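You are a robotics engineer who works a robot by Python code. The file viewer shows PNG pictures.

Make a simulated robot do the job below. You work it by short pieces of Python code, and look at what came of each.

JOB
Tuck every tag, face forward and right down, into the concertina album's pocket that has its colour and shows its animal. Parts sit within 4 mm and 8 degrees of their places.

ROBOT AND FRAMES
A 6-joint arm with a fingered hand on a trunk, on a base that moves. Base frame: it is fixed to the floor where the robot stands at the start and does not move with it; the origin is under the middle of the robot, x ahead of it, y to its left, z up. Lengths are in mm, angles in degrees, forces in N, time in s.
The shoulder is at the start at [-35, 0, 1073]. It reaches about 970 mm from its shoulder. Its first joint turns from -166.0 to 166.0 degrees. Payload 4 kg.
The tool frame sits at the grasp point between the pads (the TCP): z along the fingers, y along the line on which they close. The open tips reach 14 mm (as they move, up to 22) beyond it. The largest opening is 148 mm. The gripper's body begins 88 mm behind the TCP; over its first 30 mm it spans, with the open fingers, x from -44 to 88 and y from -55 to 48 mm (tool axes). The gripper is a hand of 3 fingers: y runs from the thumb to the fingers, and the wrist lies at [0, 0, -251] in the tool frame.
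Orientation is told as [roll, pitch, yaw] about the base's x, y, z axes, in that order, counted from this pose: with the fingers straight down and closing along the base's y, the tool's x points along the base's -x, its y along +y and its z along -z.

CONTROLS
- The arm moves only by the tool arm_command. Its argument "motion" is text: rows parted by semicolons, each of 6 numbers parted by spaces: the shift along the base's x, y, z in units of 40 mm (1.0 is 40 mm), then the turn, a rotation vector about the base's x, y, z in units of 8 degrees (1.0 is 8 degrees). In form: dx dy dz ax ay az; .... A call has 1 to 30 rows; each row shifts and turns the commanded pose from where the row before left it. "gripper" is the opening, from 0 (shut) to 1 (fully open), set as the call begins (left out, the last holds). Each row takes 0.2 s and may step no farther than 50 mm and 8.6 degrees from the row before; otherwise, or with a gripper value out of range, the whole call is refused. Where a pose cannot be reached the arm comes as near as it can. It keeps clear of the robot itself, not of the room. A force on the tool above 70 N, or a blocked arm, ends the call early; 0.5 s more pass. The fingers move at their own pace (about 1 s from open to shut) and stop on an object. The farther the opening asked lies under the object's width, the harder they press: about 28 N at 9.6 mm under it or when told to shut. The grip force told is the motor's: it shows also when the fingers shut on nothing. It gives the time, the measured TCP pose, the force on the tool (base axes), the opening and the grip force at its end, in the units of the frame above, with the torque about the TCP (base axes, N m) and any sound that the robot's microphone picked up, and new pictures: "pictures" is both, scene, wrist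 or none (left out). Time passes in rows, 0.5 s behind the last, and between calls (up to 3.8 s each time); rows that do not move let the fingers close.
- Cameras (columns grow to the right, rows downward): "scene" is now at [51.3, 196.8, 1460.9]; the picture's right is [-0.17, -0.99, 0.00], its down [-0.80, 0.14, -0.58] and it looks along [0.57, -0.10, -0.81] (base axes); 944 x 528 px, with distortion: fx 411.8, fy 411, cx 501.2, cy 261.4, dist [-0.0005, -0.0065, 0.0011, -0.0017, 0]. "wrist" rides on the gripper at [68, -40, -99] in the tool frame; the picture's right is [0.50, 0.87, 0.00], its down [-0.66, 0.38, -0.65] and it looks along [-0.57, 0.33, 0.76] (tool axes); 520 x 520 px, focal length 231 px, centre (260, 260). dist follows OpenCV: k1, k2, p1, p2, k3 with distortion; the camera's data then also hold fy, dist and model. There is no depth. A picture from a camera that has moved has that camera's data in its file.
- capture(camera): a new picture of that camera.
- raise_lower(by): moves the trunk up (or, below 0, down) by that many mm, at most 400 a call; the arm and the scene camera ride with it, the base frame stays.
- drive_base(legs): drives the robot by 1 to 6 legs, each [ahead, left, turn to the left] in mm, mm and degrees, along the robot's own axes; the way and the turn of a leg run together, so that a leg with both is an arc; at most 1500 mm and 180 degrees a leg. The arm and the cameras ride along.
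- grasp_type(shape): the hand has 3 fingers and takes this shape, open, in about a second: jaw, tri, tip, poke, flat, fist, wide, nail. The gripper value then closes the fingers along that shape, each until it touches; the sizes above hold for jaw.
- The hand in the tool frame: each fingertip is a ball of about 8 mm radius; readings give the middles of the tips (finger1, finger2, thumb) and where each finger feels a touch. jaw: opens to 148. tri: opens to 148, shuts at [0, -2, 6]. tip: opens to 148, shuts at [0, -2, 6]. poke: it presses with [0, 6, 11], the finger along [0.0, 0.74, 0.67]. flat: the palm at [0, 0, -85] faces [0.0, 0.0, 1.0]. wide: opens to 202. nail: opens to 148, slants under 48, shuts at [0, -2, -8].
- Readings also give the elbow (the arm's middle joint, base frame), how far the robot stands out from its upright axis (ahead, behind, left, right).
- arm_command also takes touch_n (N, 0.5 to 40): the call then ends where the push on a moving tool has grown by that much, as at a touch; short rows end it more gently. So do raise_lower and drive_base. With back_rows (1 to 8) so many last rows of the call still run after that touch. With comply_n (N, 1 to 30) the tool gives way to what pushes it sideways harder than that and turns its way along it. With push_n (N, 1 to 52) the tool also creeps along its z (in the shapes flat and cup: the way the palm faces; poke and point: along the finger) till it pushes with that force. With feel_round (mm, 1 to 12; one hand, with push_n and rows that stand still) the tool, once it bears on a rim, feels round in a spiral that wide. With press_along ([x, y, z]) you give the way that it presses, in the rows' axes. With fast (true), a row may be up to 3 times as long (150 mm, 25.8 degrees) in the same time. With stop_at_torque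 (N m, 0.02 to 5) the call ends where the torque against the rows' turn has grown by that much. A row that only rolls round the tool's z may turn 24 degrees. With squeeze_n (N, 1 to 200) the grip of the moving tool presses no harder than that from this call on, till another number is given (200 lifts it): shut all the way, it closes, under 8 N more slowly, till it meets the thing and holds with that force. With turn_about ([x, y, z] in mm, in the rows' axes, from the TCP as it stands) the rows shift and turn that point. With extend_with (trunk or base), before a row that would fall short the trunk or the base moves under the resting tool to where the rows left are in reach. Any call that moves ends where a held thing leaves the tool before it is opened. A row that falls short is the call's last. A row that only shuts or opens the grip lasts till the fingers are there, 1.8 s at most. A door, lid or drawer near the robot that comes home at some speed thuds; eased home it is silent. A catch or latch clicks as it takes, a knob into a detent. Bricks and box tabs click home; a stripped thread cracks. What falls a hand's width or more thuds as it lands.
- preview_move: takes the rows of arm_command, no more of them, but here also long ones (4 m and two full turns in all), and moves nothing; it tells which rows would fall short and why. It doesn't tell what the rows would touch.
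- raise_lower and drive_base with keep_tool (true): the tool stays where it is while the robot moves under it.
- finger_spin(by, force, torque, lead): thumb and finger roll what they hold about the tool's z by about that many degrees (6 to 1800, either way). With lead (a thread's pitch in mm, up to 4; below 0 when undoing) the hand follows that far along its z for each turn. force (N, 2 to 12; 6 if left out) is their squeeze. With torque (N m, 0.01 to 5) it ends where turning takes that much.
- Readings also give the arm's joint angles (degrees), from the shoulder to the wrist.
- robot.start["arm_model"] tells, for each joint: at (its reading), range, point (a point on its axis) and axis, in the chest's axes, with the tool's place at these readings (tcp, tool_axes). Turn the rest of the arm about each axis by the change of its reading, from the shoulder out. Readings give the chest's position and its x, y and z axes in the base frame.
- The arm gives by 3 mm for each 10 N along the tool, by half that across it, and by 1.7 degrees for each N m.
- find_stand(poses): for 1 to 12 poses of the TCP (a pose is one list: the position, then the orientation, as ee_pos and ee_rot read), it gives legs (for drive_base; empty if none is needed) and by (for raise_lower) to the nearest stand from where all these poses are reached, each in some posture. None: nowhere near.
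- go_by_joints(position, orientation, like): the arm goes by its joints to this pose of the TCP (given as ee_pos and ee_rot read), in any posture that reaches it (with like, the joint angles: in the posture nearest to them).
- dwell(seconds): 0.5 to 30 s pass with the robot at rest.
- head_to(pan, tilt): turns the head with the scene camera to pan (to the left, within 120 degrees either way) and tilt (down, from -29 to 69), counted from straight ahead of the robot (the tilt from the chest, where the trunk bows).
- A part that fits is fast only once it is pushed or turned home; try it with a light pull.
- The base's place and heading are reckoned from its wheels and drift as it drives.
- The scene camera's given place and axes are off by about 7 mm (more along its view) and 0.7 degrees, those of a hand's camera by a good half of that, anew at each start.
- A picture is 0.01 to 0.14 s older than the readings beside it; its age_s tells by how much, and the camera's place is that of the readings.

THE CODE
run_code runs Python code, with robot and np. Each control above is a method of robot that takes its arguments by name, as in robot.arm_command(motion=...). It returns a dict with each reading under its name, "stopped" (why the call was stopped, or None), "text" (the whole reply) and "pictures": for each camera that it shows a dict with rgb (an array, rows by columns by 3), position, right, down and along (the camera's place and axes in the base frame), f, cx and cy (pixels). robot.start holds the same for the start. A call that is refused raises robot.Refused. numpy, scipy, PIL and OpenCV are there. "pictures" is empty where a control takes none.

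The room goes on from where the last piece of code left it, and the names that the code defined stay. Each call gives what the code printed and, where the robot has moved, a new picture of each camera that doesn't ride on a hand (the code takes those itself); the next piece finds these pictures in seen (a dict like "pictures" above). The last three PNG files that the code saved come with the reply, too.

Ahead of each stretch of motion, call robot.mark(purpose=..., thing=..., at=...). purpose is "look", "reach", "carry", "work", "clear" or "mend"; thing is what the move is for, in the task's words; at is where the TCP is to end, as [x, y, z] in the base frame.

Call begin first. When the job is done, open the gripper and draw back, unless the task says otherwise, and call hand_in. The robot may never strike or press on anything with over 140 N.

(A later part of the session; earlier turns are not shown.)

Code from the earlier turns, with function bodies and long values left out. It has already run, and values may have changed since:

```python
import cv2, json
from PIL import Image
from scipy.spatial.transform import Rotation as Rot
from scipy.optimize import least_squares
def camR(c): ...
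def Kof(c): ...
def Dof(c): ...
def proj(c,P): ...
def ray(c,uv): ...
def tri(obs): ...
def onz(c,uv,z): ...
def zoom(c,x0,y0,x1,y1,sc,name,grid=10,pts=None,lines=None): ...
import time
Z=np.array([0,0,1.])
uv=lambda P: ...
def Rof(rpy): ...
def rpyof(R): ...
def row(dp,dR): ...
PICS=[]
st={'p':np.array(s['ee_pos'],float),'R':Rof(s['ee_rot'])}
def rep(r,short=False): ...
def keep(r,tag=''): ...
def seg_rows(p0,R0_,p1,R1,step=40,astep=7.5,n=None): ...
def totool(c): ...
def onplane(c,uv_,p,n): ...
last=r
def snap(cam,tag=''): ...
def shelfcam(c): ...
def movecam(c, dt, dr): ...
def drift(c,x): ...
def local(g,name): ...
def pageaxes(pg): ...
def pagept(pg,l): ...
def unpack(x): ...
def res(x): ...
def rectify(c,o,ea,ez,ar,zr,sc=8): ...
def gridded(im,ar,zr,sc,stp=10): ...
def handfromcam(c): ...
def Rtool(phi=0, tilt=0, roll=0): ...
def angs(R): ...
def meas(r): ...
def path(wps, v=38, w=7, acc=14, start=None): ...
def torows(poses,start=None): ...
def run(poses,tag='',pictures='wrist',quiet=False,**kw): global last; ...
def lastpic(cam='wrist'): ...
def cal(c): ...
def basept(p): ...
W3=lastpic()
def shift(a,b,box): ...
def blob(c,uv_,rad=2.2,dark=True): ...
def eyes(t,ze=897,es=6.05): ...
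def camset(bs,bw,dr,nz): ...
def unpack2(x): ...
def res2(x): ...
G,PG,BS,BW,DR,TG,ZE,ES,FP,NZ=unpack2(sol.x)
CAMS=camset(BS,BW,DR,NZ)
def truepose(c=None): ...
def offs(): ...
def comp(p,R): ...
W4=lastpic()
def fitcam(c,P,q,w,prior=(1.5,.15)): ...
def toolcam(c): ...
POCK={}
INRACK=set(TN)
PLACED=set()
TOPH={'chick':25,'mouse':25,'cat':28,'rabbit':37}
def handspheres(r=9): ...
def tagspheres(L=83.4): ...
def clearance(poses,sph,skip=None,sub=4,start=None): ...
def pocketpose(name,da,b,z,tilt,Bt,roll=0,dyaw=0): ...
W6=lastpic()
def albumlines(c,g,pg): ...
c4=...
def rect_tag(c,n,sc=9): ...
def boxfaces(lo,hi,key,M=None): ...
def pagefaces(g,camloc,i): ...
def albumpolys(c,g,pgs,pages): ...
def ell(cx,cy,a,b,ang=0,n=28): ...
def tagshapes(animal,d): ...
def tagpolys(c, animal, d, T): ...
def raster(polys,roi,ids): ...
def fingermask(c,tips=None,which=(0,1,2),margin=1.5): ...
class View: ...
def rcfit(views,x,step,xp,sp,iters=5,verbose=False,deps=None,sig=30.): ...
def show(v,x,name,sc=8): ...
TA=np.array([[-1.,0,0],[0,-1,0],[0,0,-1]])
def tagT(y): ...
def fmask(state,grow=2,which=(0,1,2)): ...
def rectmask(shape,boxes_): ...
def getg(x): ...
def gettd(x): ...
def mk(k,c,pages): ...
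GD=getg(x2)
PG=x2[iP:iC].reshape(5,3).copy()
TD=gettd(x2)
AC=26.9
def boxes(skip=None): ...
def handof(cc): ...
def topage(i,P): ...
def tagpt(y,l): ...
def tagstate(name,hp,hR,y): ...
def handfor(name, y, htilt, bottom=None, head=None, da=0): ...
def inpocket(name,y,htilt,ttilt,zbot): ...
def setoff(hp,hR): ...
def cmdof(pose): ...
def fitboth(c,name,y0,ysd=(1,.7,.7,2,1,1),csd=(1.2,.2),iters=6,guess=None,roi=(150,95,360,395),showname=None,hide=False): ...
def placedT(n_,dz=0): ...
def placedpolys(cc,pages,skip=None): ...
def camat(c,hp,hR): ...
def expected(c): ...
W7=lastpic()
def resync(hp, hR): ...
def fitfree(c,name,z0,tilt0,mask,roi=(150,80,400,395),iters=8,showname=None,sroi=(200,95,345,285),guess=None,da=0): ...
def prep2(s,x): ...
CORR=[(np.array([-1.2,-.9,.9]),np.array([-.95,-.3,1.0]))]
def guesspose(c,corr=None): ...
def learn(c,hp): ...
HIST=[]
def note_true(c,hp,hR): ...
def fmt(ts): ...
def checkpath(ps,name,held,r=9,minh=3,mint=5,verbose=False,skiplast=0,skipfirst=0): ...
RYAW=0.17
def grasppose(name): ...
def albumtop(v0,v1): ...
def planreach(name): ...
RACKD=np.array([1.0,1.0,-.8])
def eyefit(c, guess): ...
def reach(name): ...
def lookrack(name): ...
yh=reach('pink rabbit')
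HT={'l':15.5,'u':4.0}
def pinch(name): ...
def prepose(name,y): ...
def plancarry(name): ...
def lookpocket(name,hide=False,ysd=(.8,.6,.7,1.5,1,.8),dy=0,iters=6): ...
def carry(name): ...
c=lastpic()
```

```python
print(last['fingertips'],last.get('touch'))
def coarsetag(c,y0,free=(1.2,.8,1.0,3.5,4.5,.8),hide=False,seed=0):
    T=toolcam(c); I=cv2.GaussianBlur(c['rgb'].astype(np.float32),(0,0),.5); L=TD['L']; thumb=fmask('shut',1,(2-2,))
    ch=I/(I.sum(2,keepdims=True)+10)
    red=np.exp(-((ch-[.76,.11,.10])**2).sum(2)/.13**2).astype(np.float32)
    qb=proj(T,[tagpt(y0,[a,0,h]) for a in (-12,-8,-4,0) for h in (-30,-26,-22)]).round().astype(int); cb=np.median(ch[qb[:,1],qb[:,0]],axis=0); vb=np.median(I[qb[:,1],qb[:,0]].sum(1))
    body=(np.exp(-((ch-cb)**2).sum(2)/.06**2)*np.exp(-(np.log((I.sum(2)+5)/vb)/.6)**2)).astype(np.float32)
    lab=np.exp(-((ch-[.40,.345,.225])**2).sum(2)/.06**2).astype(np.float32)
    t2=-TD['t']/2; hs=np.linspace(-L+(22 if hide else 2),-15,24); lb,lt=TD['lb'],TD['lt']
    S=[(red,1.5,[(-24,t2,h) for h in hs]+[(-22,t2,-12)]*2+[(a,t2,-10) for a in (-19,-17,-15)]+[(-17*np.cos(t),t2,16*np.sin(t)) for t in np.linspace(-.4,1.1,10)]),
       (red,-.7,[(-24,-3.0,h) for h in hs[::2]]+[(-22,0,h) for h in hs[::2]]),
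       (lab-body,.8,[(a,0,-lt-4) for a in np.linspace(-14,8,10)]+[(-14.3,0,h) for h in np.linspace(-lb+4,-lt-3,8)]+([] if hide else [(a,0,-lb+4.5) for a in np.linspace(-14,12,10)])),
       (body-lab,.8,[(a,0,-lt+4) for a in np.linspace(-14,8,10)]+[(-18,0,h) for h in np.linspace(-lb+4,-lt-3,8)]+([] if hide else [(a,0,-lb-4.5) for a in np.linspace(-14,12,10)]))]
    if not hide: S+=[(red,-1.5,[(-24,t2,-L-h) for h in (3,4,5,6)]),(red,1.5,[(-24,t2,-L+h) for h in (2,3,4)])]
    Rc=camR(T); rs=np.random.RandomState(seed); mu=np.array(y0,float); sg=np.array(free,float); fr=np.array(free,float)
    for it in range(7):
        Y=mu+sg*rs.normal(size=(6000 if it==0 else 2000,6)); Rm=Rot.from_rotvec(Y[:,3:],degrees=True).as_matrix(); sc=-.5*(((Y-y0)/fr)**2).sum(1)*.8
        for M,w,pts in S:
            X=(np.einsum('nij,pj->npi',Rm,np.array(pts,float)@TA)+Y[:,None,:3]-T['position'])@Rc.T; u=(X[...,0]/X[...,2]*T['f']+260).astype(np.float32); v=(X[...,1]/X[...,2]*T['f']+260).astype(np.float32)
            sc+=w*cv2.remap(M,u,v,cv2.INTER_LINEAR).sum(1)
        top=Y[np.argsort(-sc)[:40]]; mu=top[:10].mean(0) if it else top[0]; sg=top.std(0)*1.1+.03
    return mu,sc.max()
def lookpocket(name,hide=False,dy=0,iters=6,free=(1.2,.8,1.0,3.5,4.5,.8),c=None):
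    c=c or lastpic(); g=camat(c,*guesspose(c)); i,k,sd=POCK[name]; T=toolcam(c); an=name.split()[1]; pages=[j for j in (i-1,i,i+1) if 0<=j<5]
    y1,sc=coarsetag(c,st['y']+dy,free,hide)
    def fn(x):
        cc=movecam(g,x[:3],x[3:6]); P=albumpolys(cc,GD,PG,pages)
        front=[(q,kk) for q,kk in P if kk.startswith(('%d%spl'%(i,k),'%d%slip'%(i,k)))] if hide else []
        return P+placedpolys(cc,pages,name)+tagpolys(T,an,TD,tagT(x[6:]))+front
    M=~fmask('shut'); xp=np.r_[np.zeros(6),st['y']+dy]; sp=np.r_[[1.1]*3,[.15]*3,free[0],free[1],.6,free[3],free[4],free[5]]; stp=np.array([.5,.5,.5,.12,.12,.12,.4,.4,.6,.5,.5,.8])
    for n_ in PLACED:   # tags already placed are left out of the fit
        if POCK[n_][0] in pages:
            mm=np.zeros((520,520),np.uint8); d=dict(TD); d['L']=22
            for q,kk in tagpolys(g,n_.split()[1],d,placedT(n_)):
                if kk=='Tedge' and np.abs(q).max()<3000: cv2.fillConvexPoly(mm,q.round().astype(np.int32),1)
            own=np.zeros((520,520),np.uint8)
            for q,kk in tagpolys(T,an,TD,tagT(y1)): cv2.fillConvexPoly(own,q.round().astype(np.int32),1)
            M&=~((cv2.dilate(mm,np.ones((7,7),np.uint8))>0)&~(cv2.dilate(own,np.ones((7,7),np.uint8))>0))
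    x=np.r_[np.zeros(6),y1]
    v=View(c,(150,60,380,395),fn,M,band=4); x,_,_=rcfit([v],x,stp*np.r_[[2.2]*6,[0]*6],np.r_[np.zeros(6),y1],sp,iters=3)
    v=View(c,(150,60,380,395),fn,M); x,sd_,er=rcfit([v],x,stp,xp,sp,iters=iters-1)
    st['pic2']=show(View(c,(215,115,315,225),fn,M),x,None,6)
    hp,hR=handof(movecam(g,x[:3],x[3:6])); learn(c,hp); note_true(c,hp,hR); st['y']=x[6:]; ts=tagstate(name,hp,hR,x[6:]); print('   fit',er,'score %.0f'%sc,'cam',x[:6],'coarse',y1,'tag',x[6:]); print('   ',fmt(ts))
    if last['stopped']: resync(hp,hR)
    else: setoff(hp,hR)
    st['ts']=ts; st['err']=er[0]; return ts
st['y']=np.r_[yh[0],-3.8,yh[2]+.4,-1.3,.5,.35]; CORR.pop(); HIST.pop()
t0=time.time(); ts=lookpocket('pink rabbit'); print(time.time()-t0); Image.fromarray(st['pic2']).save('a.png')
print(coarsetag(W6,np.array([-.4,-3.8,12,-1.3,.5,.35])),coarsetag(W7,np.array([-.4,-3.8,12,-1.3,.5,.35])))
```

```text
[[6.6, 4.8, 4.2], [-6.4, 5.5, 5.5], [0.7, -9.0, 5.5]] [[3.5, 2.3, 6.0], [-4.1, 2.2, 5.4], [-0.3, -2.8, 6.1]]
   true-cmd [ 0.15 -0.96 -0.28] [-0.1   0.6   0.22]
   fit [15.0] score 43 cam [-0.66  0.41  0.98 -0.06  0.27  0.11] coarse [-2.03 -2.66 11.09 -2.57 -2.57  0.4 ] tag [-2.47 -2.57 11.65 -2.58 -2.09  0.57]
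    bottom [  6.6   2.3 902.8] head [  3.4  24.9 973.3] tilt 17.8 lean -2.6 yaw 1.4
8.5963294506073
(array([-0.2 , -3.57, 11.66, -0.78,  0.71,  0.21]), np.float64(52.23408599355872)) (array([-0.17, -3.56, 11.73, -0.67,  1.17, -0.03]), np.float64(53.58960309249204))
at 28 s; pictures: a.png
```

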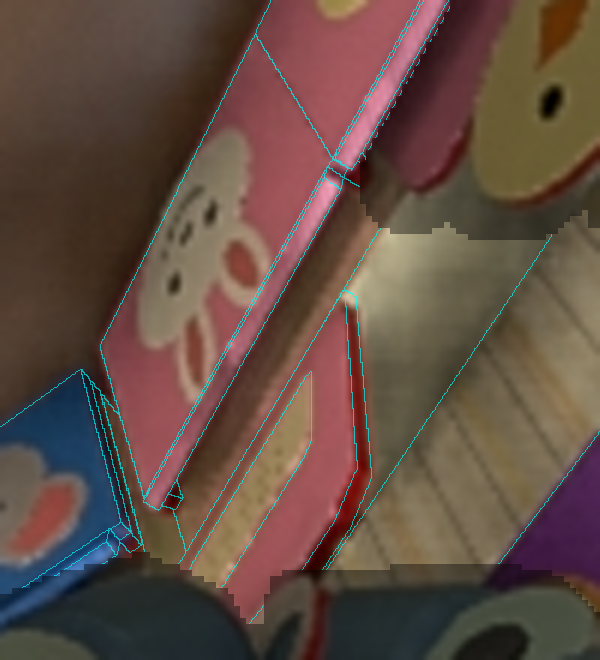

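```python
def rcfit(views,x,step,xp,sp,iters=5,verbose=False,deps=None,sig=30.,extra=None,gain=1.):
    x=np.array(x,float); step=np.array(step,float); sp=np.array(sp,float)
    for it in range(iters):
        Hh=np.diag(1/sp**2); gv=(xp-x)/sp**2; errs=[]
        for vi,v in enumerate(views):
            v.prep(x); r=v.Iv-v.model(x); w=1/(1+(np.linalg.norm(r,axis=1)/30)**2); errs.append(round(float(np.sqrt((r**2).mean())),1))
            js=[j for j in (deps[vi] if deps else range(len(x))) if step[j]>0]; J=[]
            for j in js:
                d=np.zeros(len(x)); d[j]=step[j]; J.append(((v.model(x+d)-v.model(x-d))/(2*step[j])).ravel())
            J=np.array(J).T; W=np.repeat(w,3)/sig**2; Hh[np.ix_(js,js)]+=J.T@(J*W[:,None]); gv[js]+=J.T@(W*r.ravel())
        if extra is not None:
            e0=np.atleast_1d(extra(x)); Je=np.array([(np.atleast_1d(extra(x+1e-3*d))-e0)/1e-3 for d in np.eye(len(x))]).T; Hh+=Je.T@Je; gv-=Je.T@e0
        dx=np.linalg.solve(Hh,gv); x=x+dx
        if verbose: print(it,errs,np.abs(dx).max().round(2))
    return x,np.sqrt(np.diag(np.linalg.inv(Hh))),errs
def rawbottom(name,hp,hR,y):
    i,k,sd=POCK[name]; return topage(i,hp+hR@tagpt(y,[0,-TD['t']/2,-TD['L']]))-[sd*AC,GD['bb'] if k=='l' else 0,0]
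def lookpocket(name,hide=False,dy=0,iters=6,free=(1.2,.8,1.0,3.5,4.5,.8),c=None,wall=None):
    c=c or lastpic(); g=camat(c,*guesspose(c)); i,k,sd=POCK[name]; T=toolcam(c); an=name.split()[1]; pages=[j for j in (i-1,i,i+1) if 0<=j<5]
    y1,sc=coarsetag(c,st['y']+dy,free,hide)
    def fn(x):
        cc=movecam(g,x[:3],x[3:6]); P=albumpolys(cc,GD,PG,pages)
        front=[(q,kk) for q,kk in P if kk.startswith(('%d%spl'%(i,k),'%d%slip'%(i,k)))] if hide else []
        return P+tagpolys(T,an,TD,tagT(x[6:]))+front
    M=~fmask('shut'); xp=np.r_[np.zeros(6),st['y']+dy]; sp=np.r_[[1.1]*3,[.15]*3,free[0],free[1],.5,free[3],free[4],free[5]]; stp=np.array([.5,.5,.5,.12,.12,.12,.4,.4,.6,.5,.5,.8])
    own=np.zeros((520,520),np.uint8)
    for q,kk in tagpolys(T,an,TD,tagT(y1)): cv2.fillConvexPoly(own,q.round().astype(np.int32),1)
    own=cv2.dilate(own,np.ones((5,5),np.uint8))>0
    for n_ in PLACED:   # tags already placed are left out of the fit
        if POCK[n_][0] in pages:
            mm=np.zeros((520,520),np.uint8); d=dict(TD); d['L']=23
            for q,kk in tagpolys(g,n_.split()[1],d,placedT(n_)):
                if kk=='Tedge' and np.abs(q).max()<3000: cv2.fillConvexPoly(mm,q.round().astype(np.int32),1)
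            M&=~((cv2.dilate(mm,np.ones((7,7),np.uint8))>0)&~own)
    x=np.r_[np.zeros(6),y1]; ex=None
    if wall is not None: ex=lambda x:(rawbottom(name,*handof(movecam(g,x[:3],x[3:6])),x[6:])[1]-wall[0])/wall[1]
    v=View(c,(150,60,380,395),fn,M,band=4); x,_,_=rcfit([v],x,stp*np.r_[[2.2]*6,[0]*6],np.r_[np.zeros(6),y1],sp,iters=3)
    v=View(c,(150,60,380,395),fn,M); x,sd_,er=rcfit([v],x,stp,xp,sp,iters=iters,extra=ex)
    vv=View(c,(225,125,305,220),fn,M); st['pic2']=np.hstack([show(vv,x,None,7),zoom(c,225,125,305,220,7,None,grid=0)])
    hp,hR=handof(movecam(g,x[:3],x[3:6])); learn(c,hp); note_true(c,hp,hR); st['y']=x[6:]; ts=tagstate(name,hp,hR,x[6:]); print('   fit',er,'score %.0f'%sc,'cam',x[:6],'tag',x[6:],'coarse bottom',rawbottom(name,hp,hR,y1)); print('   ',fmt(ts))
    if last['stopped']: resync(hp,hR)
    else: setoff(hp,hR)
    st['ts']=ts; st['err']=er[0]; return ts
def nowpose(): return st['p']+st['dp'],st['dR']@st['R']
def placeby(name,R,l,abz):
    i,k,sd=POCK[name]; return pagept(PG[i],[sd*AC+abz[0],(GD['bb'] if k=='l' else 0)+abz[1],abz[2]])-R@tagpt(st['y'],l),R
def tolip(name):
    i,k,sd=POCK[name]; ts=st['ts']; hp,hR=nowpose(); o,e,n=pageaxes(PG[i]); R=hR
    if abs(ts['lean'])>1.5: R=Rot.from_rotvec(n*ts['lean']*np.sign(np.cross(n,e)[2])*1.0,degrees=True).as_matrix()@R
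    if abs(ts['yaw'])>1.2: R=Rot.from_rotvec(Z*ts['yaw']*.8,degrees=True).as_matrix()@R
    l=[0,-.8,-TD['L']]; z0=ts['bottom'][2]
    if k=='l': w=[placeby(name,R,l,(0,3.2,max(898.5,z0-3.5))),placeby(name,R,l,(0,2.0,893.5)),placeby(name,R,l,(0,0.2,889.3))]
    else: w=[placeby(name,R,l,(0,1.2,min(z0-1.5,996))),placeby(name,R,l,(0,-.6,992.5)),placeby(name,R,l,(0,-.6,988.3))]
    print('   aim',fmt(tagstate(name,*w[-1],st['y'])))
    r=run(path([cmdof(q) for q in w],v=5,w=2,acc=4),name+' in lip',touch_n=2.5,quiet=True)
    return lookpocket(name,hide=False,free=(.5,.5,.5,2,1,.6),wall=(1.0,.35))
ts=tolip('pink rabbit'); Image.fromarray(st['pic2']).save('a.png')
```

```text
aim bottom [  0.    0.2 889.3] head [  0.4  22.8 959.9] tilt 17.7 lean 0.4 yaw 0.3
[pink rabbit in lip] t 29.9 n5 cmd [540.69 283.25 971.96] [14.9  14.56  2.15] read-cmd [ 1.8   0.72 -1.66] [ 0.36  0.53 -0.08] F [-0.34 -0.11 -0.5 ] T [ 0.02  0.   -0.01] open 1.3 gf 5.8  
     cam-cmd [-0.15  0.58 -3.42] [0.18 0.46 0.02] pic [20]
   true-cmd [-0.04 -0.45 -1.19] [0.21 0.76 0.12]
   fit [12.2] score 43 cam [-0.65  0.26 -0.43 -0.06  0.27  0.18] tag [-2.   -2.86 11.26 -3.09 -3.03  0.62] coarse bottom [ -0.26  -0.17 888.44]
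    bottom [  0.2  -0.2 889. ] head [ -0.5  23.2 959.3] tilt 18.4 lean -0.6 yaw 0.3
at 30 s; pictures: scene, a.png
```

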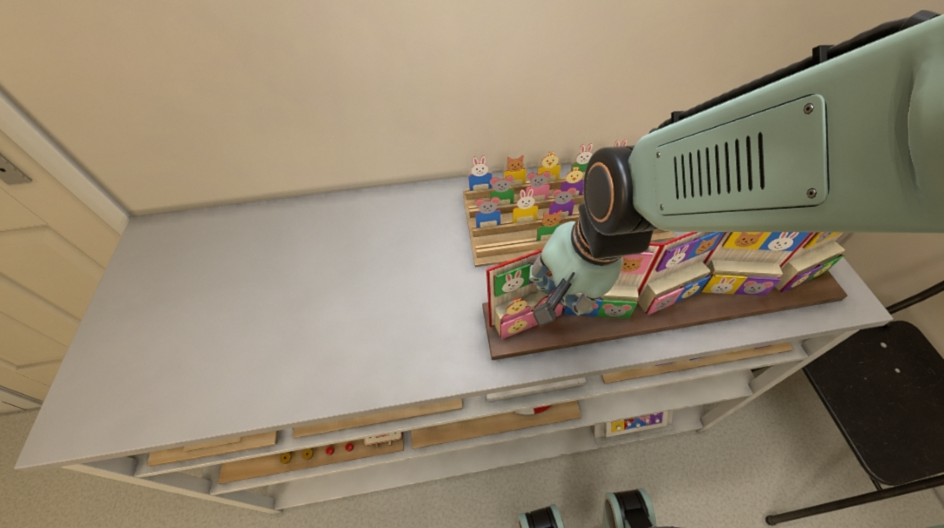

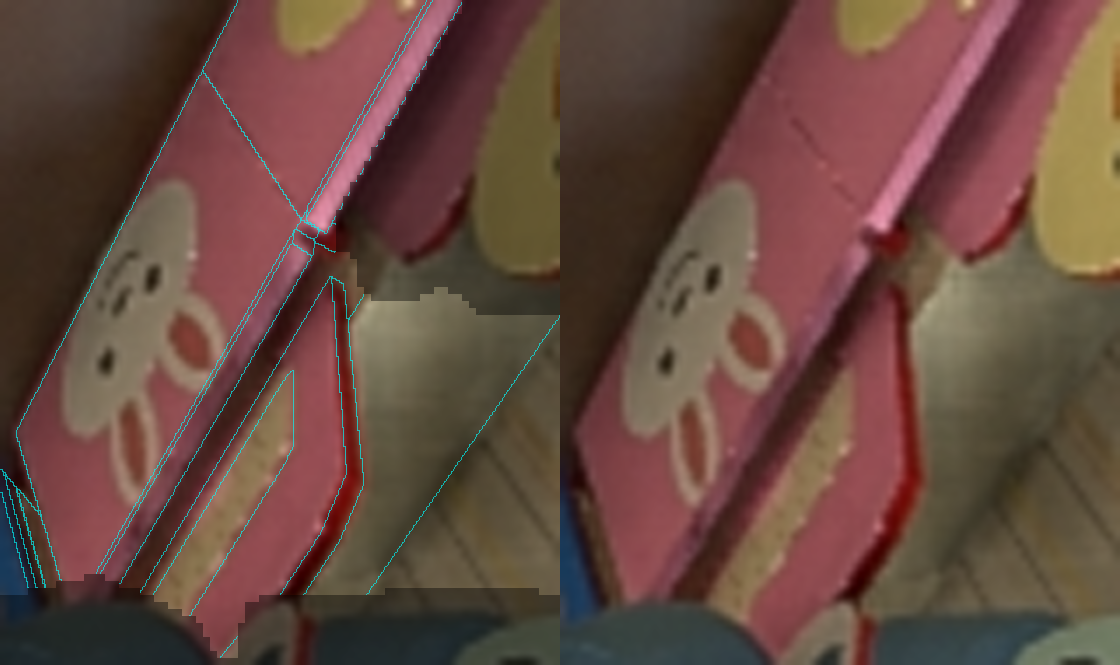

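```python
def insert(name,zend=875.5):
    i,k,sd=POCK[name]; ts=st['ts']; hp,hR=nowpose(); o,e,n=pageaxes(PG[i]); L=TD['L']; lean=np.radians(ts['lean']); z0=ts['bottom'][2]
    def P(zb,tt,R):
        t_=np.radians(tt); zm=885.6 if k=='l' else 984.6
        return placeby(name,R,[0,-.8,0],(np.tan(lean)*(zb+L-min(zm-2,z0)),.8+L*np.sin(t_),zb+L*np.cos(t_)))
    if k=='l':
        R2=Rot.from_rotvec(e*(16.8-angs(hR)[1]),degrees=True).as_matrix()@hR
        w=[P(z0-1,ts['tilt']-2.5,hR),P(883.5,11.5,hR),P(879.5,8,hR),P(zend,6,R2)]
    else:
        R2=Rot.from_rotvec(e*(1.5-angs(hR)[1]),degrees=True).as_matrix()@hR
        w=[P(z0-1,max(ts['tilt']-1,1.5),hR),P(980,1.8,hR),P(968,.8,R2),P(zend,.5,R2)]
    cl=clearance(w,handspheres(8),name,start=(hp,hR)); co=clearance(w[-1:],handspheres(16),name,start=w[-1]); print('   clearance',cl,co,'end tilt',angs(w[-1][1])); assert min(cl)[0]>1.5 and co[0][0]>0
    robot.mark(purpose='carry',thing=name+' tag',at=basept(w[-1][0]))
    r=run(path([cmdof(q) for q in w],v=5,w=2,acc=4),name+' in pocket',touch_n=3.0,quiet=True); return r
def letgo(name,rise=45):
    hp,hR=nowpose(); o,e,n=pageaxes(PG[POCK[name][0]]); w=[(hp+[0,0,16]+n*.5,hR),(hp+[0,0,rise]+n*1,hR)]
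    robot.mark(purpose='clear',thing=name+' tag',at=basept(w[-1][0]))
    r=run([(st['p'],st['R'])]+path([cmdof(q) for q in w],v=18,acc=9),'up from '+name,gripper=0.125,quiet=True); PLACED.add(name)
    st['pic3']=zoom(lastpic(),190,95,330,250,4,None,grid=0); return r
r=insert('pink rabbit'); c=lastpic(); a=zoom(c,190,95,330,250,4,None,grid=0)
if not r['stopped']:
    letgo('pink rabbit'); a=np.hstack([a,st['pic3']])
Image.fromarray(a).save('a.png')
```

```text
clearance [(17.8, 'uplip0'), (12.0, 'uplip0'), (7.1, 'uplip0'), (5.5, 'uplip0')] [(-0.4, 'uplip1')] end tilt [15.12 16.8   2.25]
Traceback (most recent call last):
  File "code45", line 21, in <module>
    r=insert('pink rabbit'); c=lastpic(); a=zoom(c,190,95,330,250,4,None,grid=0)
  File "code45", line 13, in insert
    cl=clearance(w,handspheres(8),name,start=(hp,hR)); co=clearance(w[-1:],handspheres(16),name,start=w[-1]); print('   clearance',cl,co,'end tilt',angs(w[-1][1])); assert min(cl)[0]>1.5 and co[0][0]>0
                                                                                                                                                                            ^^^^^^^^^^^^^^^^^^^^^^^^^^^^^
AssertionError
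at 30 s; pictures: none, as the robot has not moved
```

```python
def insert(name,zend=None):
    i,k,sd=POCK[name]; ts=st['ts']; hp,hR=nowpose(); o,e,n=pageaxes(PG[i]); L=TD['L']; lean=np.radians(ts['lean']); z0=ts['bottom'][2]
    def P(zb,tt,R):
        t_=np.radians(tt); zm=885.6 if k=='l' else 984.6
        return placeby(name,R,[0,-.8,0],(np.tan(lean)*(zb+L-min(zm-2,z0)),.8+L*np.sin(t_),zb+L*np.cos(t_)))
    Rt=lambda t_:Rot.from_rotvec(e*(t_-angs(hR)[1]),degrees=True).as_matrix()@hR
    if k=='l':
        zend=zend or 876
        for ht in np.arange(max(16.,angs(hR)[1]),25,.5):
            q=P(zend,6.3,Rt(ht))
            if clearance([q],handspheres(14.5),name,start=q,sub=1)[0][0]>=2.3: break
        h0=angs(hR)[1]; w=[P(z0-1,ts['tilt']-2.5,hR),P(883.5,11.5,hR),P(879.7,8,Rt((h0+ht)/2)),P(zend,6.3,Rt(ht))]
    else:
        w=[P(z0-1,max(ts['tilt']-1,1.5),hR),P(980,1.8,hR),P(968,.8,Rt(2)),P(zend,.5,Rt(1.5))]
    cl=clearance(w,handspheres(8),name,start=(hp,hR)); co=clearance(w[-1:],handspheres(14.5),name,start=w[-1]); print('   clearance',cl,co,'end tilt',angs(w[-1][1])); assert min(cl)[0]>1.5 and co[0][0]>1
    ps=path([cmdof(q) for q in w],v=5,w=2,acc=4); tx=robot.preview_move(motion=torows(ps))['text']; assert tx.startswith('every row is in reach'),tx
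    robot.mark(purpose='carry',thing=name+' tag',at=basept(w[-1][0]))
    r=run(ps,name+' in pocket',touch_n=3.0,quiet=True); return r
def letgo(name,rise=45):
    hp,hR=nowpose(); o,e,n=pageaxes(PG[POCK[name][0]]); w=[(hp+[0,0,16]+n*.5,hR),(hp+[0,0,rise]+n*1,hR)]
    robot.mark(purpose='clear',thing=name+' tag',at=basept(w[-1][0]))
    r=run([(st['p'],st['R'])]+path([cmdof(q) for q in w],v=18,acc=9),'up from '+name,gripper=0.1,quiet=True); PLACED.add(name)
    st['pic3']=zoom(lastpic(),190,95,330,250,4,None,grid=0); return r
r=insert('pink rabbit'); c=lastpic(); a=zoom(c,190,95,330,250,4,None,grid=0)
if not r['stopped']:
    letgo('pink rabbit'); a=np.hstack([a,st['pic3']])
Image.fromarray(a).save('a.png')
```

```text
clearance [(17.8, 'uplip0'), (12.0, 'uplip0'), (8.2, 'uplip0'), (7.1, 'uplip0')] [(2.4, 'uplip1')] end tilt [15.12 18.5   2.24]
[pink rabbit in pocket] t 31.2 n5 cmd [553.83 286.82 962.24] [14.92 17.74  2.11] read-cmd [ 0.04 -0.18 -1.04] [ 0.26  0.45 -0.11] F [-0.21  0.37  0.5 ] T [-0.    0.03  0.01] open 2.2 gf 5.5  
     cam-cmd [-1.4   1.1   0.98] [ 0.23  0.4  -0.07] pic [21]
[up from pink rabbit] t 33.4 n6 cmd [ 552.86  286.57 1007.24] [14.92 17.74  2.11] read-cmd [ 0.82 -0.92  1.16] [ 0.25  0.55 -0.11] F [-0.99  0.18 -0.1 ] T [ 0.02 -0.04 -0.01] open 14.6 gf 0.0  
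     cam-cmd [ 1.99 -0.19  2.34] [ 0.32  0.62 -0.15] pic [22]
at 33 s; pictures: scene, a.png
```

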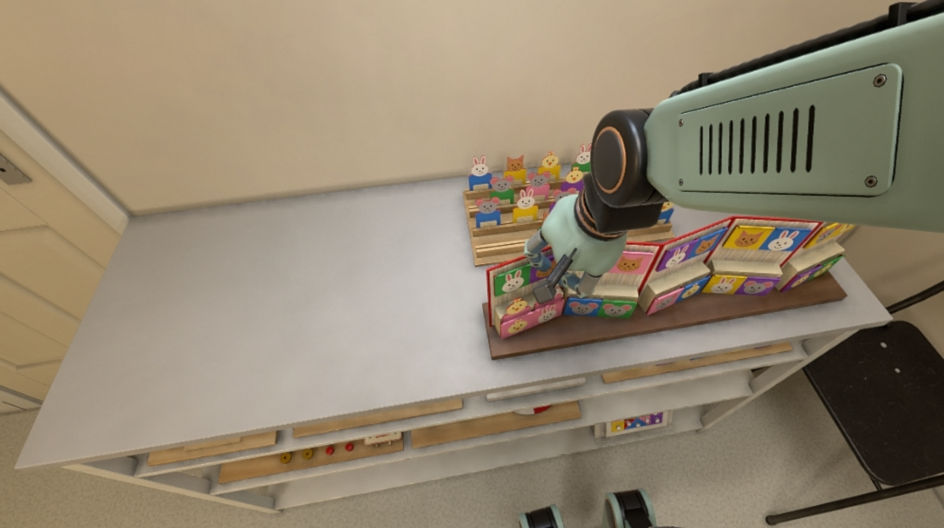

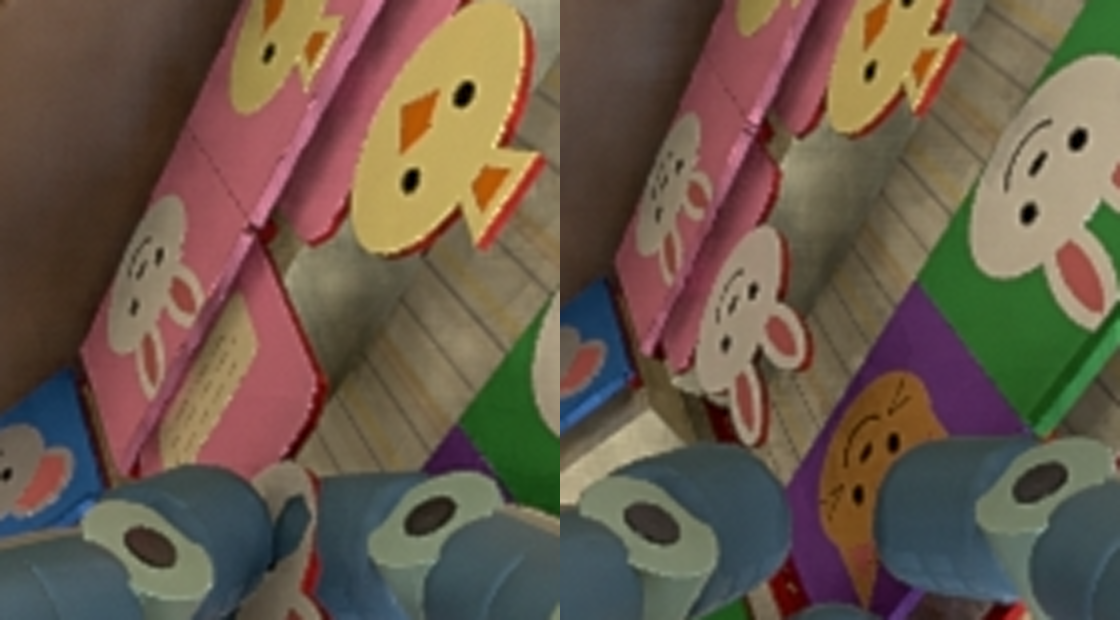

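```python
def fitalbum(c,pages,held=None,roi=(120,30,420,395),skip=()):
    g=camat(c,*guesspose(c)); M=~(fmask('shut')|fmask('open')) if held is None else ~fmask('shut')
    mm=np.zeros((520,520),np.uint8)
    if held is not None: cv2.fillPoly(mm,[np.array([(225,215),(250,150),(280,150),(282,215)])],1)
    for n_ in PLACED:
        if POCK[n_][0] in pages and n_ not in skip:
            d=dict(TD); d['L']=23
            for q,kk in tagpolys(g,n_.split()[1],d,placedT(n_)):
                if kk=='Tedge' and np.abs(q).max()<3000: cv2.fillConvexPoly(mm,q.round().astype(np.int32),1)
    M&=~(cv2.dilate(mm,np.ones((9,9),np.uint8))>0)
    fn=lambda x:albumpolys(movecam(g,x[:3],x[3:6]),GD,PG,pages); stp=np.array([.5,.5,.5,.12,.12,.12]); sp=np.r_[[1.1]*3,[.15]*3]
    x,_,_=rcfit([View(c,roi,fn,M,band=4)],np.zeros(6),stp*2.2,np.zeros(6),sp,iters=3)
    x,_,er=rcfit([View(c,roi,fn,M)],x,stp,np.zeros(6),sp,iters=4); cc=movecam(g,x[:3],x[3:6]); c['fitcam']={k:v for k,v in cc.items() if k in('position','right','down','along','f','cx','cy')}
    return cc,er
def findeyes(c,cc,n_,rng=(-6,8)):
    o,A=placedT(n_); g=cv2.GaussianBlur(cv2.cvtColor(c['rgb'],cv2.COLOR_RGB2GRAY).astype(np.float32),(0,0),.8); g=g/(cv2.GaussianBlur(g,(0,0),2.5)+5); best=(9,None)
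    for da in np.arange(-3.5,3.6,.5):
        for dz in np.arange(rng[0],rng[1],.7):
            q=proj(cc,o+np.array([[da-6,0,3.3+dz],[da+6,0,3.3+dz]])@A).astype(np.float32); v=cv2.remap(g,q[None,:,0],q[None,:,1],cv2.INTER_LINEAR,borderValue=2).max()
            if v<best[0]: best=(v,q)
    return [blob(c,q,2.0) for q in best[1]],best[0]
obs={}
for idx,held in ((17,None),(19,1),(20,1),(21,1),(22,None)):
    c=PICS[idx]; cc,er=fitalbum(c,[0,1],held,roi=(120,10,430,395))
    for n_ in (['pink chick','pink rabbit'] if idx==22 else ['pink chick']):
        q,v=findeyes(c,cc,n_); o,e,n=pageaxes(PG[0]); print(idx,er,n_,round(float(v),2),[None if b is None else topage(0,onplane(cc,b,o+n*23.6,n)) for b in q])
        obs.setdefault(n_,[]).append((cc,q))
for j in (0,1): print(topage(0,tri([(cc,q[j]) for cc,q in obs['pink chick'] if q[j] is not None])[0]))
hp,hR=handof(cc); note_true(c,hp,hR); learn(c,hp); setoff(hp,hR)
zoom(W3,270,55,410,200,9,'a.png',grid=5); zoom(W4,265,60,480,240,6.5,'b.png')
```

```text
17 [12.3] pink chick 0.6 [array([-34.08,  23.6 , 919.25]), array([-21.96,  23.6 , 919.35])]
19 [16.1] pink chick 0.27 [array([-34.4 ,  23.6 , 919.19]), array([-22.39,  23.6 , 919.25])]
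20 [14.9] pink chick 0.18 [array([-34.39,  23.6 , 919.31]), array([-22.35,  23.6 , 919.26])]
21 [17.5] pink chick 0.17 [array([-34.36,  23.6 , 919.23]), array([-22.41,  23.6 , 919.09])]
22 [14.4] pink chick 0.37 [array([-34.4 ,  23.6 , 918.85]), array([-22.24,  23.6 , 918.89])]
22 [14.4] pink rabbit 0.54 [array([ 20.84,  23.6 , 917.65]), array([ 33.03,  23.6 , 917.84])]
[-34.4   24.04 920.01]
[-22.44  24.14 920.19]
   true-cmd [ 0.61 -1.51  1.8 ] [0.25 0.63 0.05]
at 33 s; pictures: a.png, b.png
```

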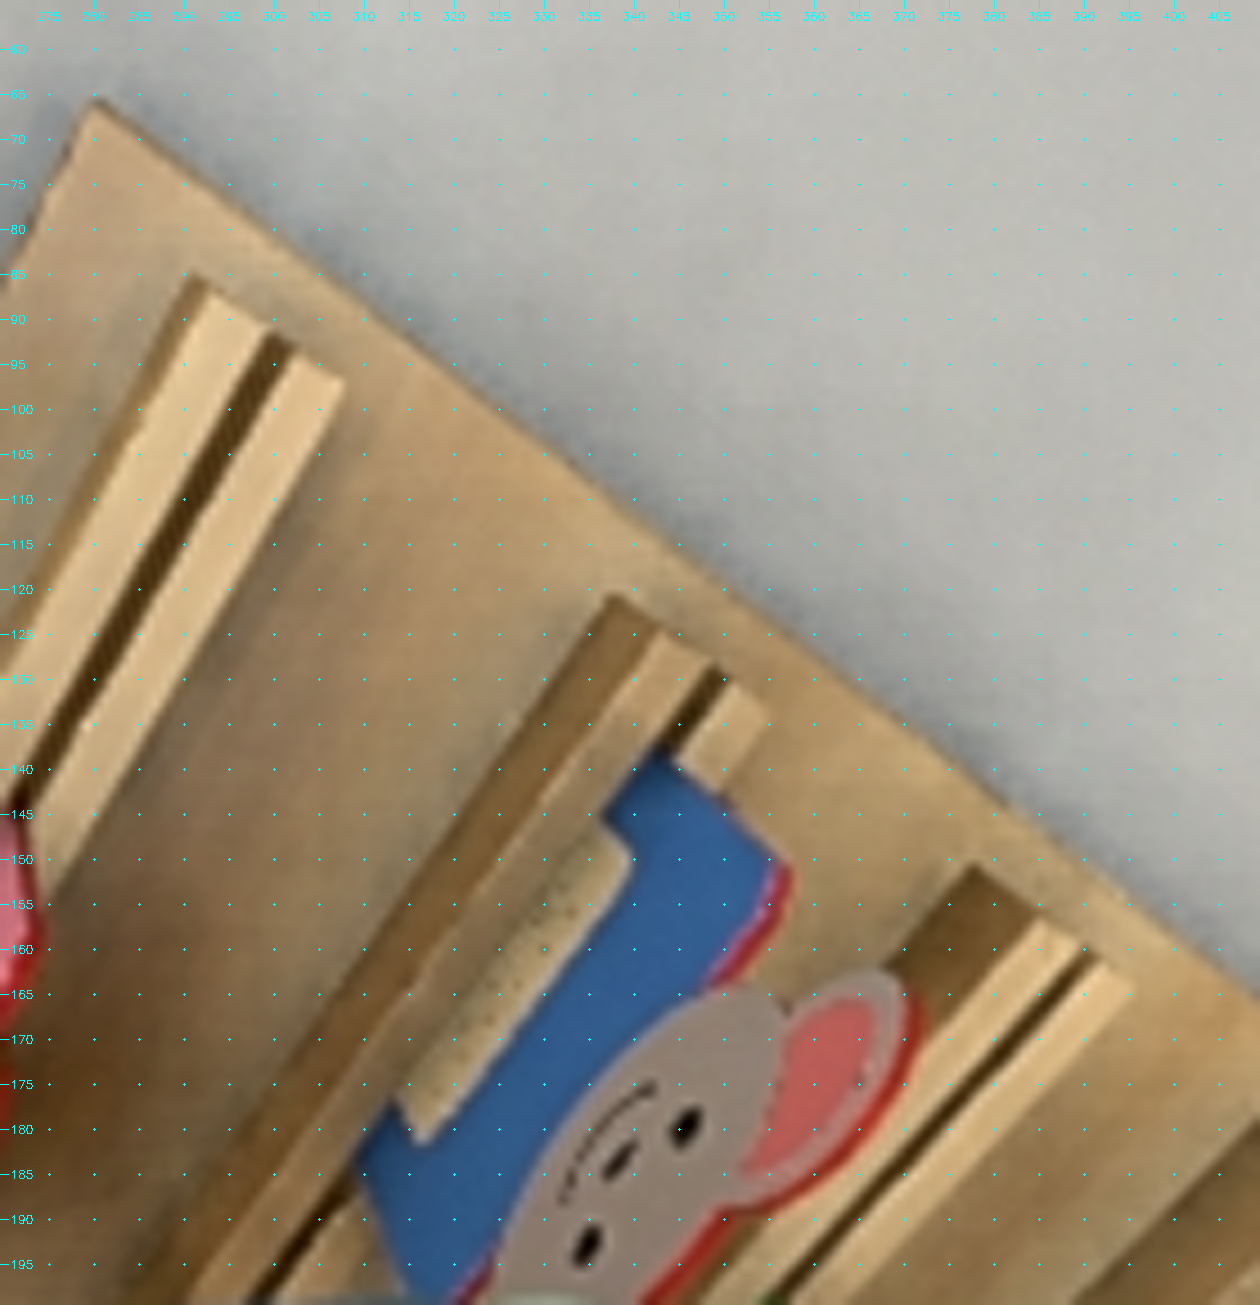

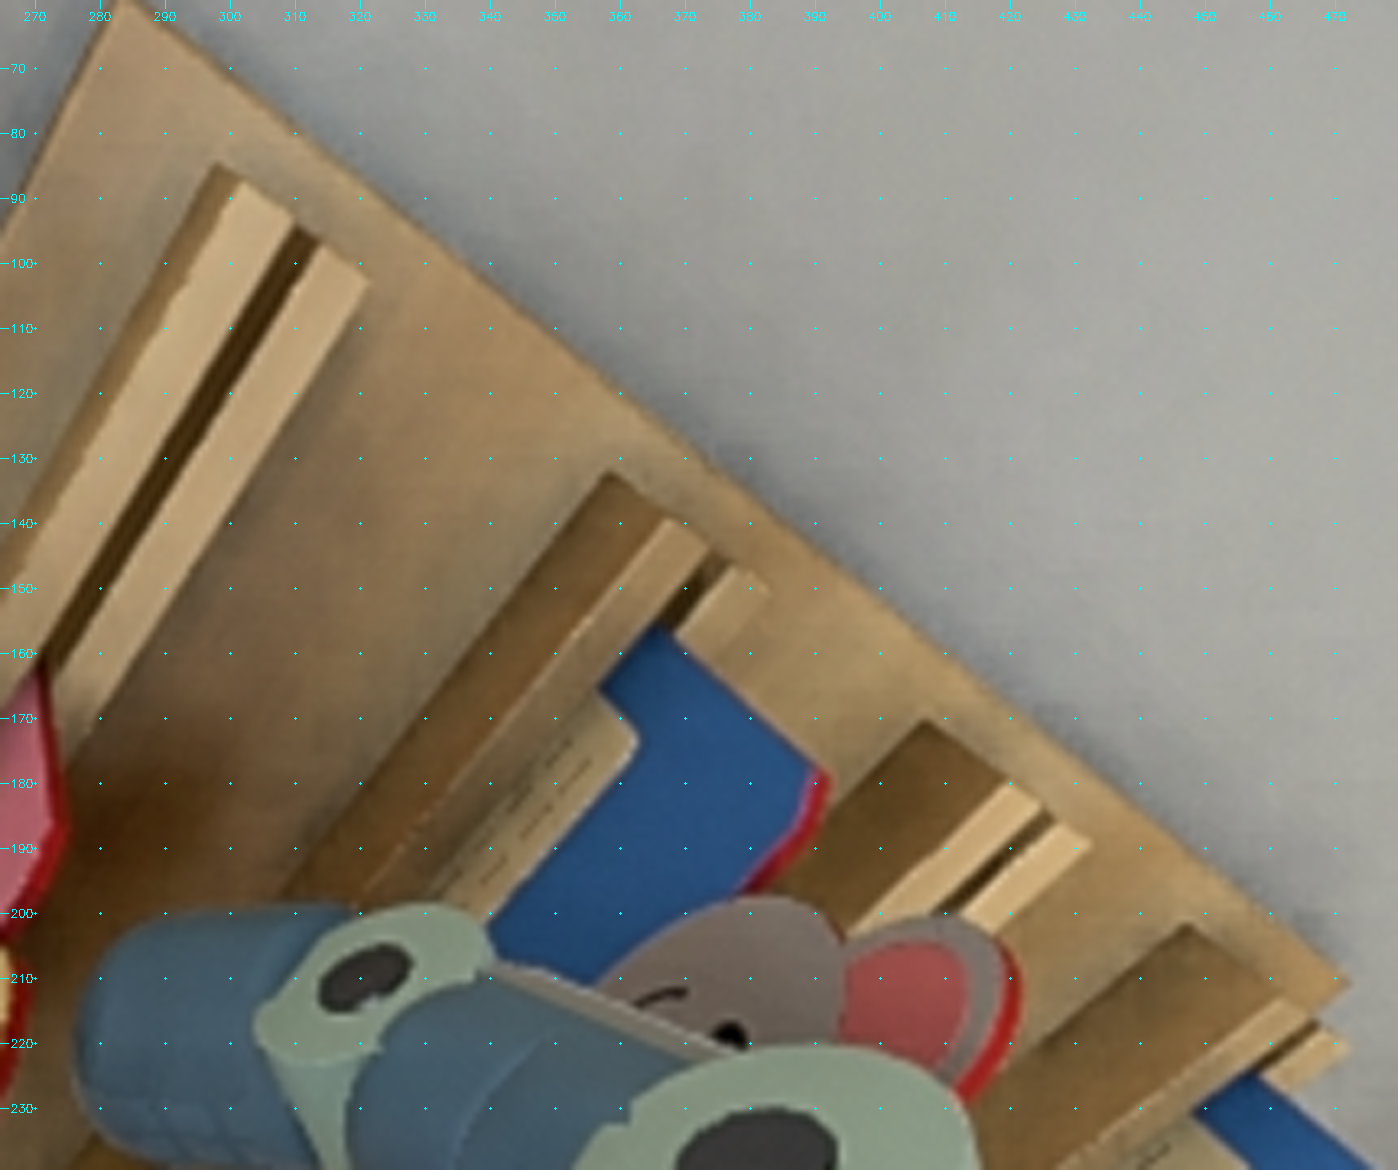

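```python
c3=CAMS['W3']
for nm,a,b in [('r2 foot',(377.8,150.5),(406.8,170.2)),('r2 top',(385.2,156.2),(419.5,179.7)),('r2 back',(395.3,164),(432.3,189.5)),('r1 foot',(337.5,120.3),(358.3,131.7)),('r1 top',(343,124.3),(367.2,139)),('r0 top',(292.7,86.3),(302,87.3)),('r0 back',(307.8,96.8),(321.3,102.7))]:
    print(nm,tri([(c3,a),(c4,b)]))
for c_,px in ((c3,[(377.8,150.5),(385.2,156.2)]),(c4,[(406.8,170.2),(419.5,179.7)])):
    for uu in (822,822.5,823): print(uu,[onplane(c_,q,[uu,0,0],np.array([1.,0,0])) for q in px])
for px in [(447.3,201.7),(462,213.3)]: print([onplane(c4,px,[uu,0,0],np.array([1.,0,0])) for uu in (874,874.5,875)])
for px in [(425.3,184),(427,185.5),(419.5,179.7),(432.3,189.5),(309.7,94),(313.7,97),(302,87.3),(321.3,102.7)]: print(px,onz(c4,px,845.5))
```

```text
r2 foot (array([823.39, 382.52, 823.7 ]), [array([-0.,  0.]), array([ 0., -0.])])
r2 top (array([821.3 , 382.51, 845.3 ]), [array([-0.,  0.]), array([ 0., -0.])])
r2 back (array([833.51, 382.56, 847.84]), [array([ 0., -0.]), array([-0.1,  0.1])])
r1 foot (array([769.49, 382.28, 826.89]), [array([ 0.1, -0.2]), array([-0.2,  0.3])])
r1 top (array([769.43, 382.18, 845.31]), [array([-0.,  0.]), array([ 0. , -0.1])])
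r0 top (array([714.98, 381.93, 863.76]), [array([-0.,  0.]), array([ 0., -0.])])
r0 back (array([731.21, 382.27, 847.96]), [array([-0.1,  0.3]), array([ 0.2, -0.4])])
822 [array([822.  , 382.54, 826.23]), array([822.  , 382.53, 844.12])]
822.5 [array([822.5 , 382.54, 825.33]), array([822.5 , 382.54, 843.28])]
823 [array([823.  , 382.54, 824.42]), array([823.  , 382.54, 842.44])]
822 [array([822.  , 382.48, 825.65]), array([822.  , 382.5 , 844.43])]
822.5 [array([822.5 , 382.49, 824.95]), array([822.5 , 382.5 , 843.81])]
823 [array([823.  , 382.5 , 824.26]), array([823.  , 382.51, 843.19])]
[array([874.  , 382.81, 825.88]), array([874.5 , 382.82, 825.39]), array([875.  , 382.82, 824.89])]
[array([874.  , 382.56, 845.07]), array([874.5 , 382.57, 844.62]), array([875.  , 382.58, 844.18])]
(425.3, 184) [827.5  382.62 845.5 ]
(427, 185.5) [829.55 382.55 845.5 ]
(419.5, 179.7) [821.14 382.48 845.5 ]
(432.3, 189.5) [835.6  382.65 845.5 ]
(309.7, 94) [723.51 381.93 845.5 ]
(313.7, 97) [726.35 381.99 845.5 ]
(302, 87.3) [717.9  382.15 845.5 ]
(321.3, 102.7) [731.86 382.11 845.5 ]
at 33 s; pictures: none, as the robot has not moved
```

```python
TD['L']=72.0; TD['lb']=62.3
def placedT(n_,dz=0):
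    i,k,sd=POCK[n_]; o,e,n=pageaxes(PG[i]); b0,z0=(0,1015.3) if k=='u' else (GD['bb'],916.3)
    return pagept(PG[i],[sd*AC,b0+2.1,z0+dz]),np.array([e,n,Z])
def albumtop(v0,v1):
    z=1003.2
    for n_ in PLACED:
        i,k,sd=POCK[n_]
        if k=='u':
            v_=pagept(PG[i],[sd*AC,0,0])[1]
            if min(v0,v1)-70<v_<max(v0,v1)+70: z=max(z,1016+TOPH[n_.split()[1]])
    return z
def boxes(skip=None):
    B=[]
    for i,pg in enumerate(PG):
        o,e,n=pageaxes(pg); A=np.array([e,n,Z])
        B+=[('page%d'%i,o,A,[-64,-3,826],[64,0,1003.2]),('up%d'%i,o,A,[-55,0,937.5],[55,5.4,985]),('uplip%d'%i,o,A,[-53,4,986],[53,7.6,991]),('blk%d'%i,o,A,[-55,0,830],[55,22,896.7]),('low%d'%i,o,A,[-55,0,830],[55,29.6,892])]
    HW={'chick':17,'mouse':24,'cat':17,'rabbit':17}
    for n_ in PLACED-{skip}:
        i,k,sd=POCK[n_]; o,e,n=pageaxes(PG[i]); b0,z0=(0,1016) if k=='u' else (22,917); an=n_.split()[1]; A=np.array([e,n,Z])
        B+=[(n_,o,A,[sd*AC-25,b0,z0-72],[sd*AC+25,b0+3.5,z0-10]),(n_,o,A,[sd*AC-HW[an]-1,b0,z0-10],[sd*AC+HW[an]+1,b0+4,z0+TOPH[an]])]
    for n_ in INRACK-{skip}:
        t_=TG[n_]; o=np.array([t_[0],t_[1],0]); an=n_.split()[1]
        B+=[(n_,o,np.eye(3),[0,-24,826],[2,24,ZE-13]),(n_,o,np.eye(3),[0,-HW[an],ZE-13],[2,HW[an],ZE-3.5+TOPH[an]])]
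    B.append(('wall',np.zeros(3),np.eye(3),[938,-2000,0],[1100,2000,3000])); B.append(('shelf',np.zeros(3),np.eye(3),[450,-330,0],[960,1000,822]))
    return B
OFFS={'rack':[np.array([.72,2.0,-1.42])],'pocket':[np.array([.15,-.96,-.28])]}
zoneoff=lambda z:np.mean(OFFS[z][-3:],axis=0)
def blend(w,d1,ramp=1.6):
    d0=st['dp']; k_=np.minimum(1,np.arange(1,len(w)+1)/len(w)*ramp)
    return [(a-(d0+(d1-d0)*f),st['dR'].T@b) for (a,b),f in zip(w,k_)]
def planreach(name):
    p0,R0_=nowpose(); tg,Rg=grasppose(name)
    f=np.clip((610-p0[0])/(tg[0]-p0[0]),.15,1); vm=p0[1]+(tg[1]-p0[1])*f*.8
    zo=max(albumtop(p0[1],vm+(tg[1]-vm)*.4)+15+26,p0[2]+8); a0=angs(R0_); w=[]
    if p0[2]<zo-25: w.append((np.array([p0[0]+8,p0[1]+(vm-p0[1])*.1,zo-14]),Rtool(a0[0]*.9,a0[1]*.85,a0[2]*.8)))
    w+=[(np.array([max(612,p0[0]+35),vm,zo]),Rtool(a0[0]*.6,a0[1]*.5)),(tg+[-16,(p0[1]-tg[1])*.04,min(115,zo-tg[2]-25)],Rtool(RYAW,.5)),(tg+[-1,0,54],Rg),(tg+[-.5,0,22],Rg),(tg,Rg)]
    return path(blend(w,zoneoff('rack')),v=42,acc=11),tg
def reach(name):
    ps,tg=planreach(name); checkpath(ps,name,False,r=20,minh=0)
    robot.mark(purpose='reach',thing=name+' tag',at=basept(tg))
    r=run(ps,'at '+name,gripper=0.17,quiet=True); assert not r['stopped']
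    yh=lookrack(name); OFFS['rack'].append(st['dp'].copy()); return yh
def plancarry(name):
    p0,R0_=nowpose(); y=st['y']; i,k,sd=POCK[name]; pe,Re=prepose(name,y); ae=angs(Re); o,e,n=pageaxes(PG[i])
    f=np.clip((p0[0]-620)/(p0[0]-pe[0]),0,1); vm=p0[1]+(pe[1]-p0[1])*min(1,f*1.08)
    zo=albumtop(pe[1],vm+(p0[1]-vm)*.3)+84+22
    w=[(p0+[0,0,34],R0_),(p0+[-30 if p0[0]>800 else -18,(pe[1]-p0[1])*.06,122],Rtool(ae[0]*.12,ae[1]*.1)),(np.array([625,vm,zo]),Rtool(ae[0]*.7,ae[1]*.55))]
    if k=='l': w+=[(np.r_[(pe+n*3)[:2],zo-22],Rtool(ae[0],ae[1]*.95)),(pe+n*1.5+[0,0,40],Re),(pe,Re)]
    else: w+=[(np.r_[(pe+n*8)[:2],max(zo-4,pe[2]+24)],Re),(pe+n*3+[0,0,9],Re),(pe,Re)]
    cur=blend(w,zoneoff('pocket'),1.3); cur[0]=cmdof(w[0])
    return path(cur,v=42,acc=11),pe
def carry(name):
    ps,pe=plancarry(name); checkpath(ps,name,True,r=8,minh=3,mint=5,skiplast=3,skipfirst=1)
    robot.mark(purpose='carry',thing=name+' tag',at=basept(pe))
    r=run(ps,name+' over pocket',quiet=True); INRACK.discard(name); assert not r['stopped']; print('   ',r['fingertips'],r.get('touch'),r['joint angles'])
    ts=lookpocket(name); OFFS['pocket'].append(st['dp'].copy()); return ts
def fetch(name):
    yh=reach(name); Image.fromarray(st['pic1']).save('r.png')
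    assert abs(yh[0])<3.2 and -7<yh[1]<-1.8 and 8.5<yh[2]<14.5,'not centred'
    pinch(name); ts=carry(name); Image.fromarray(st['pic2']).save('c.png'); return ts
ts=fetch('blue mouse')
```

```text
clearance hand (12.6, 'page0') tag None
[at blue mouse] t 36.3 n12 cmd [779.57 348.52 910.82] [-0.1  -0.59 -0.21] read-cmd [ 0.16 -0.87 -0.12] [-0.    0.29  0.21] F [-0.98 -0.86 -0.1 ] T [-0.03 -0.02  0.03] open 23.5 gf 0.2  
     cam-cmd [ 0.29 -1.62 -0.41] [0.03 0.22 0.15] pic [23]
   eyes used 8 rms 0.12 moved [ 0.   -0.4  -0.45]
   true-cmd [ 0.67 -1.13 -0.83] [0.13 0.26 0.27]
   head in tool [ 3.12 -3.78 12.21]
[pinch blue mouse] t 37.8 n1 cmd [779.57 348.52 910.82] [-0.1  -0.59 -0.21] read-cmd [-0.1  -0.69 -0.02] [-0.    0.29  0.21] F [ 0.22  0.04 -1.3 ] T [-0.02  0.03  0.  ] open 1.7 gf 5.9  
    [[6.6, 4.0, 5.2], [-6.9, 4.5, 6.2], [0.0, -9.1, 6.7]] [[3.6, 0.8, 5.7], [-4.7, 1.0, 6.1], [0.1, -3.7, 5.4]]
   clearance hand (19.7, 'yellow rabbit') tag (14.7, 'page0')
[blue mouse over pocket] t 41.5 n16 cmd [539.05 227.92 984.14] [-13.54  15.31  -0.34] read-cmd [ 0.69  1.49 -0.34] [0.16 0.19 0.23] F [ 0.32 -0.71  0.6 ] T [-0.01 -0.03 -0.02] open 1.7 gf 6.7  
     cam-cmd [ 2.64  0.62 -0.24] [0.18 0.16 0.3 ] pic [24]
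    [[5.7, 4.5, 3.9], [-6.5, 4.4, 5.2], [0.0, -9.1, 6.7]] [None, None, [-0.9, -3.3, 6.3]] [-5.0, -8.4, 0.0, 134.4, -11.3, 30.1, 27.4]
   true-cmd [ 0.9  -0.13  0.92] [0.19 0.41 0.58]
   fit [13.0] score 29 cam [-0.58  0.71 -0.17  0.12  0.28  0.23] tag [ 2.01 -3.08 12.12 -3.18 -1.6   0.43] coarse bottom [  3.11   1.16 904.8 ]
    bottom [  2.4   0.8 904.7] head [  0.7  24.2 972.8] tilt 18.9 lean -1.4 yaw 0.7
at 41 s; pictures: scene, r.png, c.png
```

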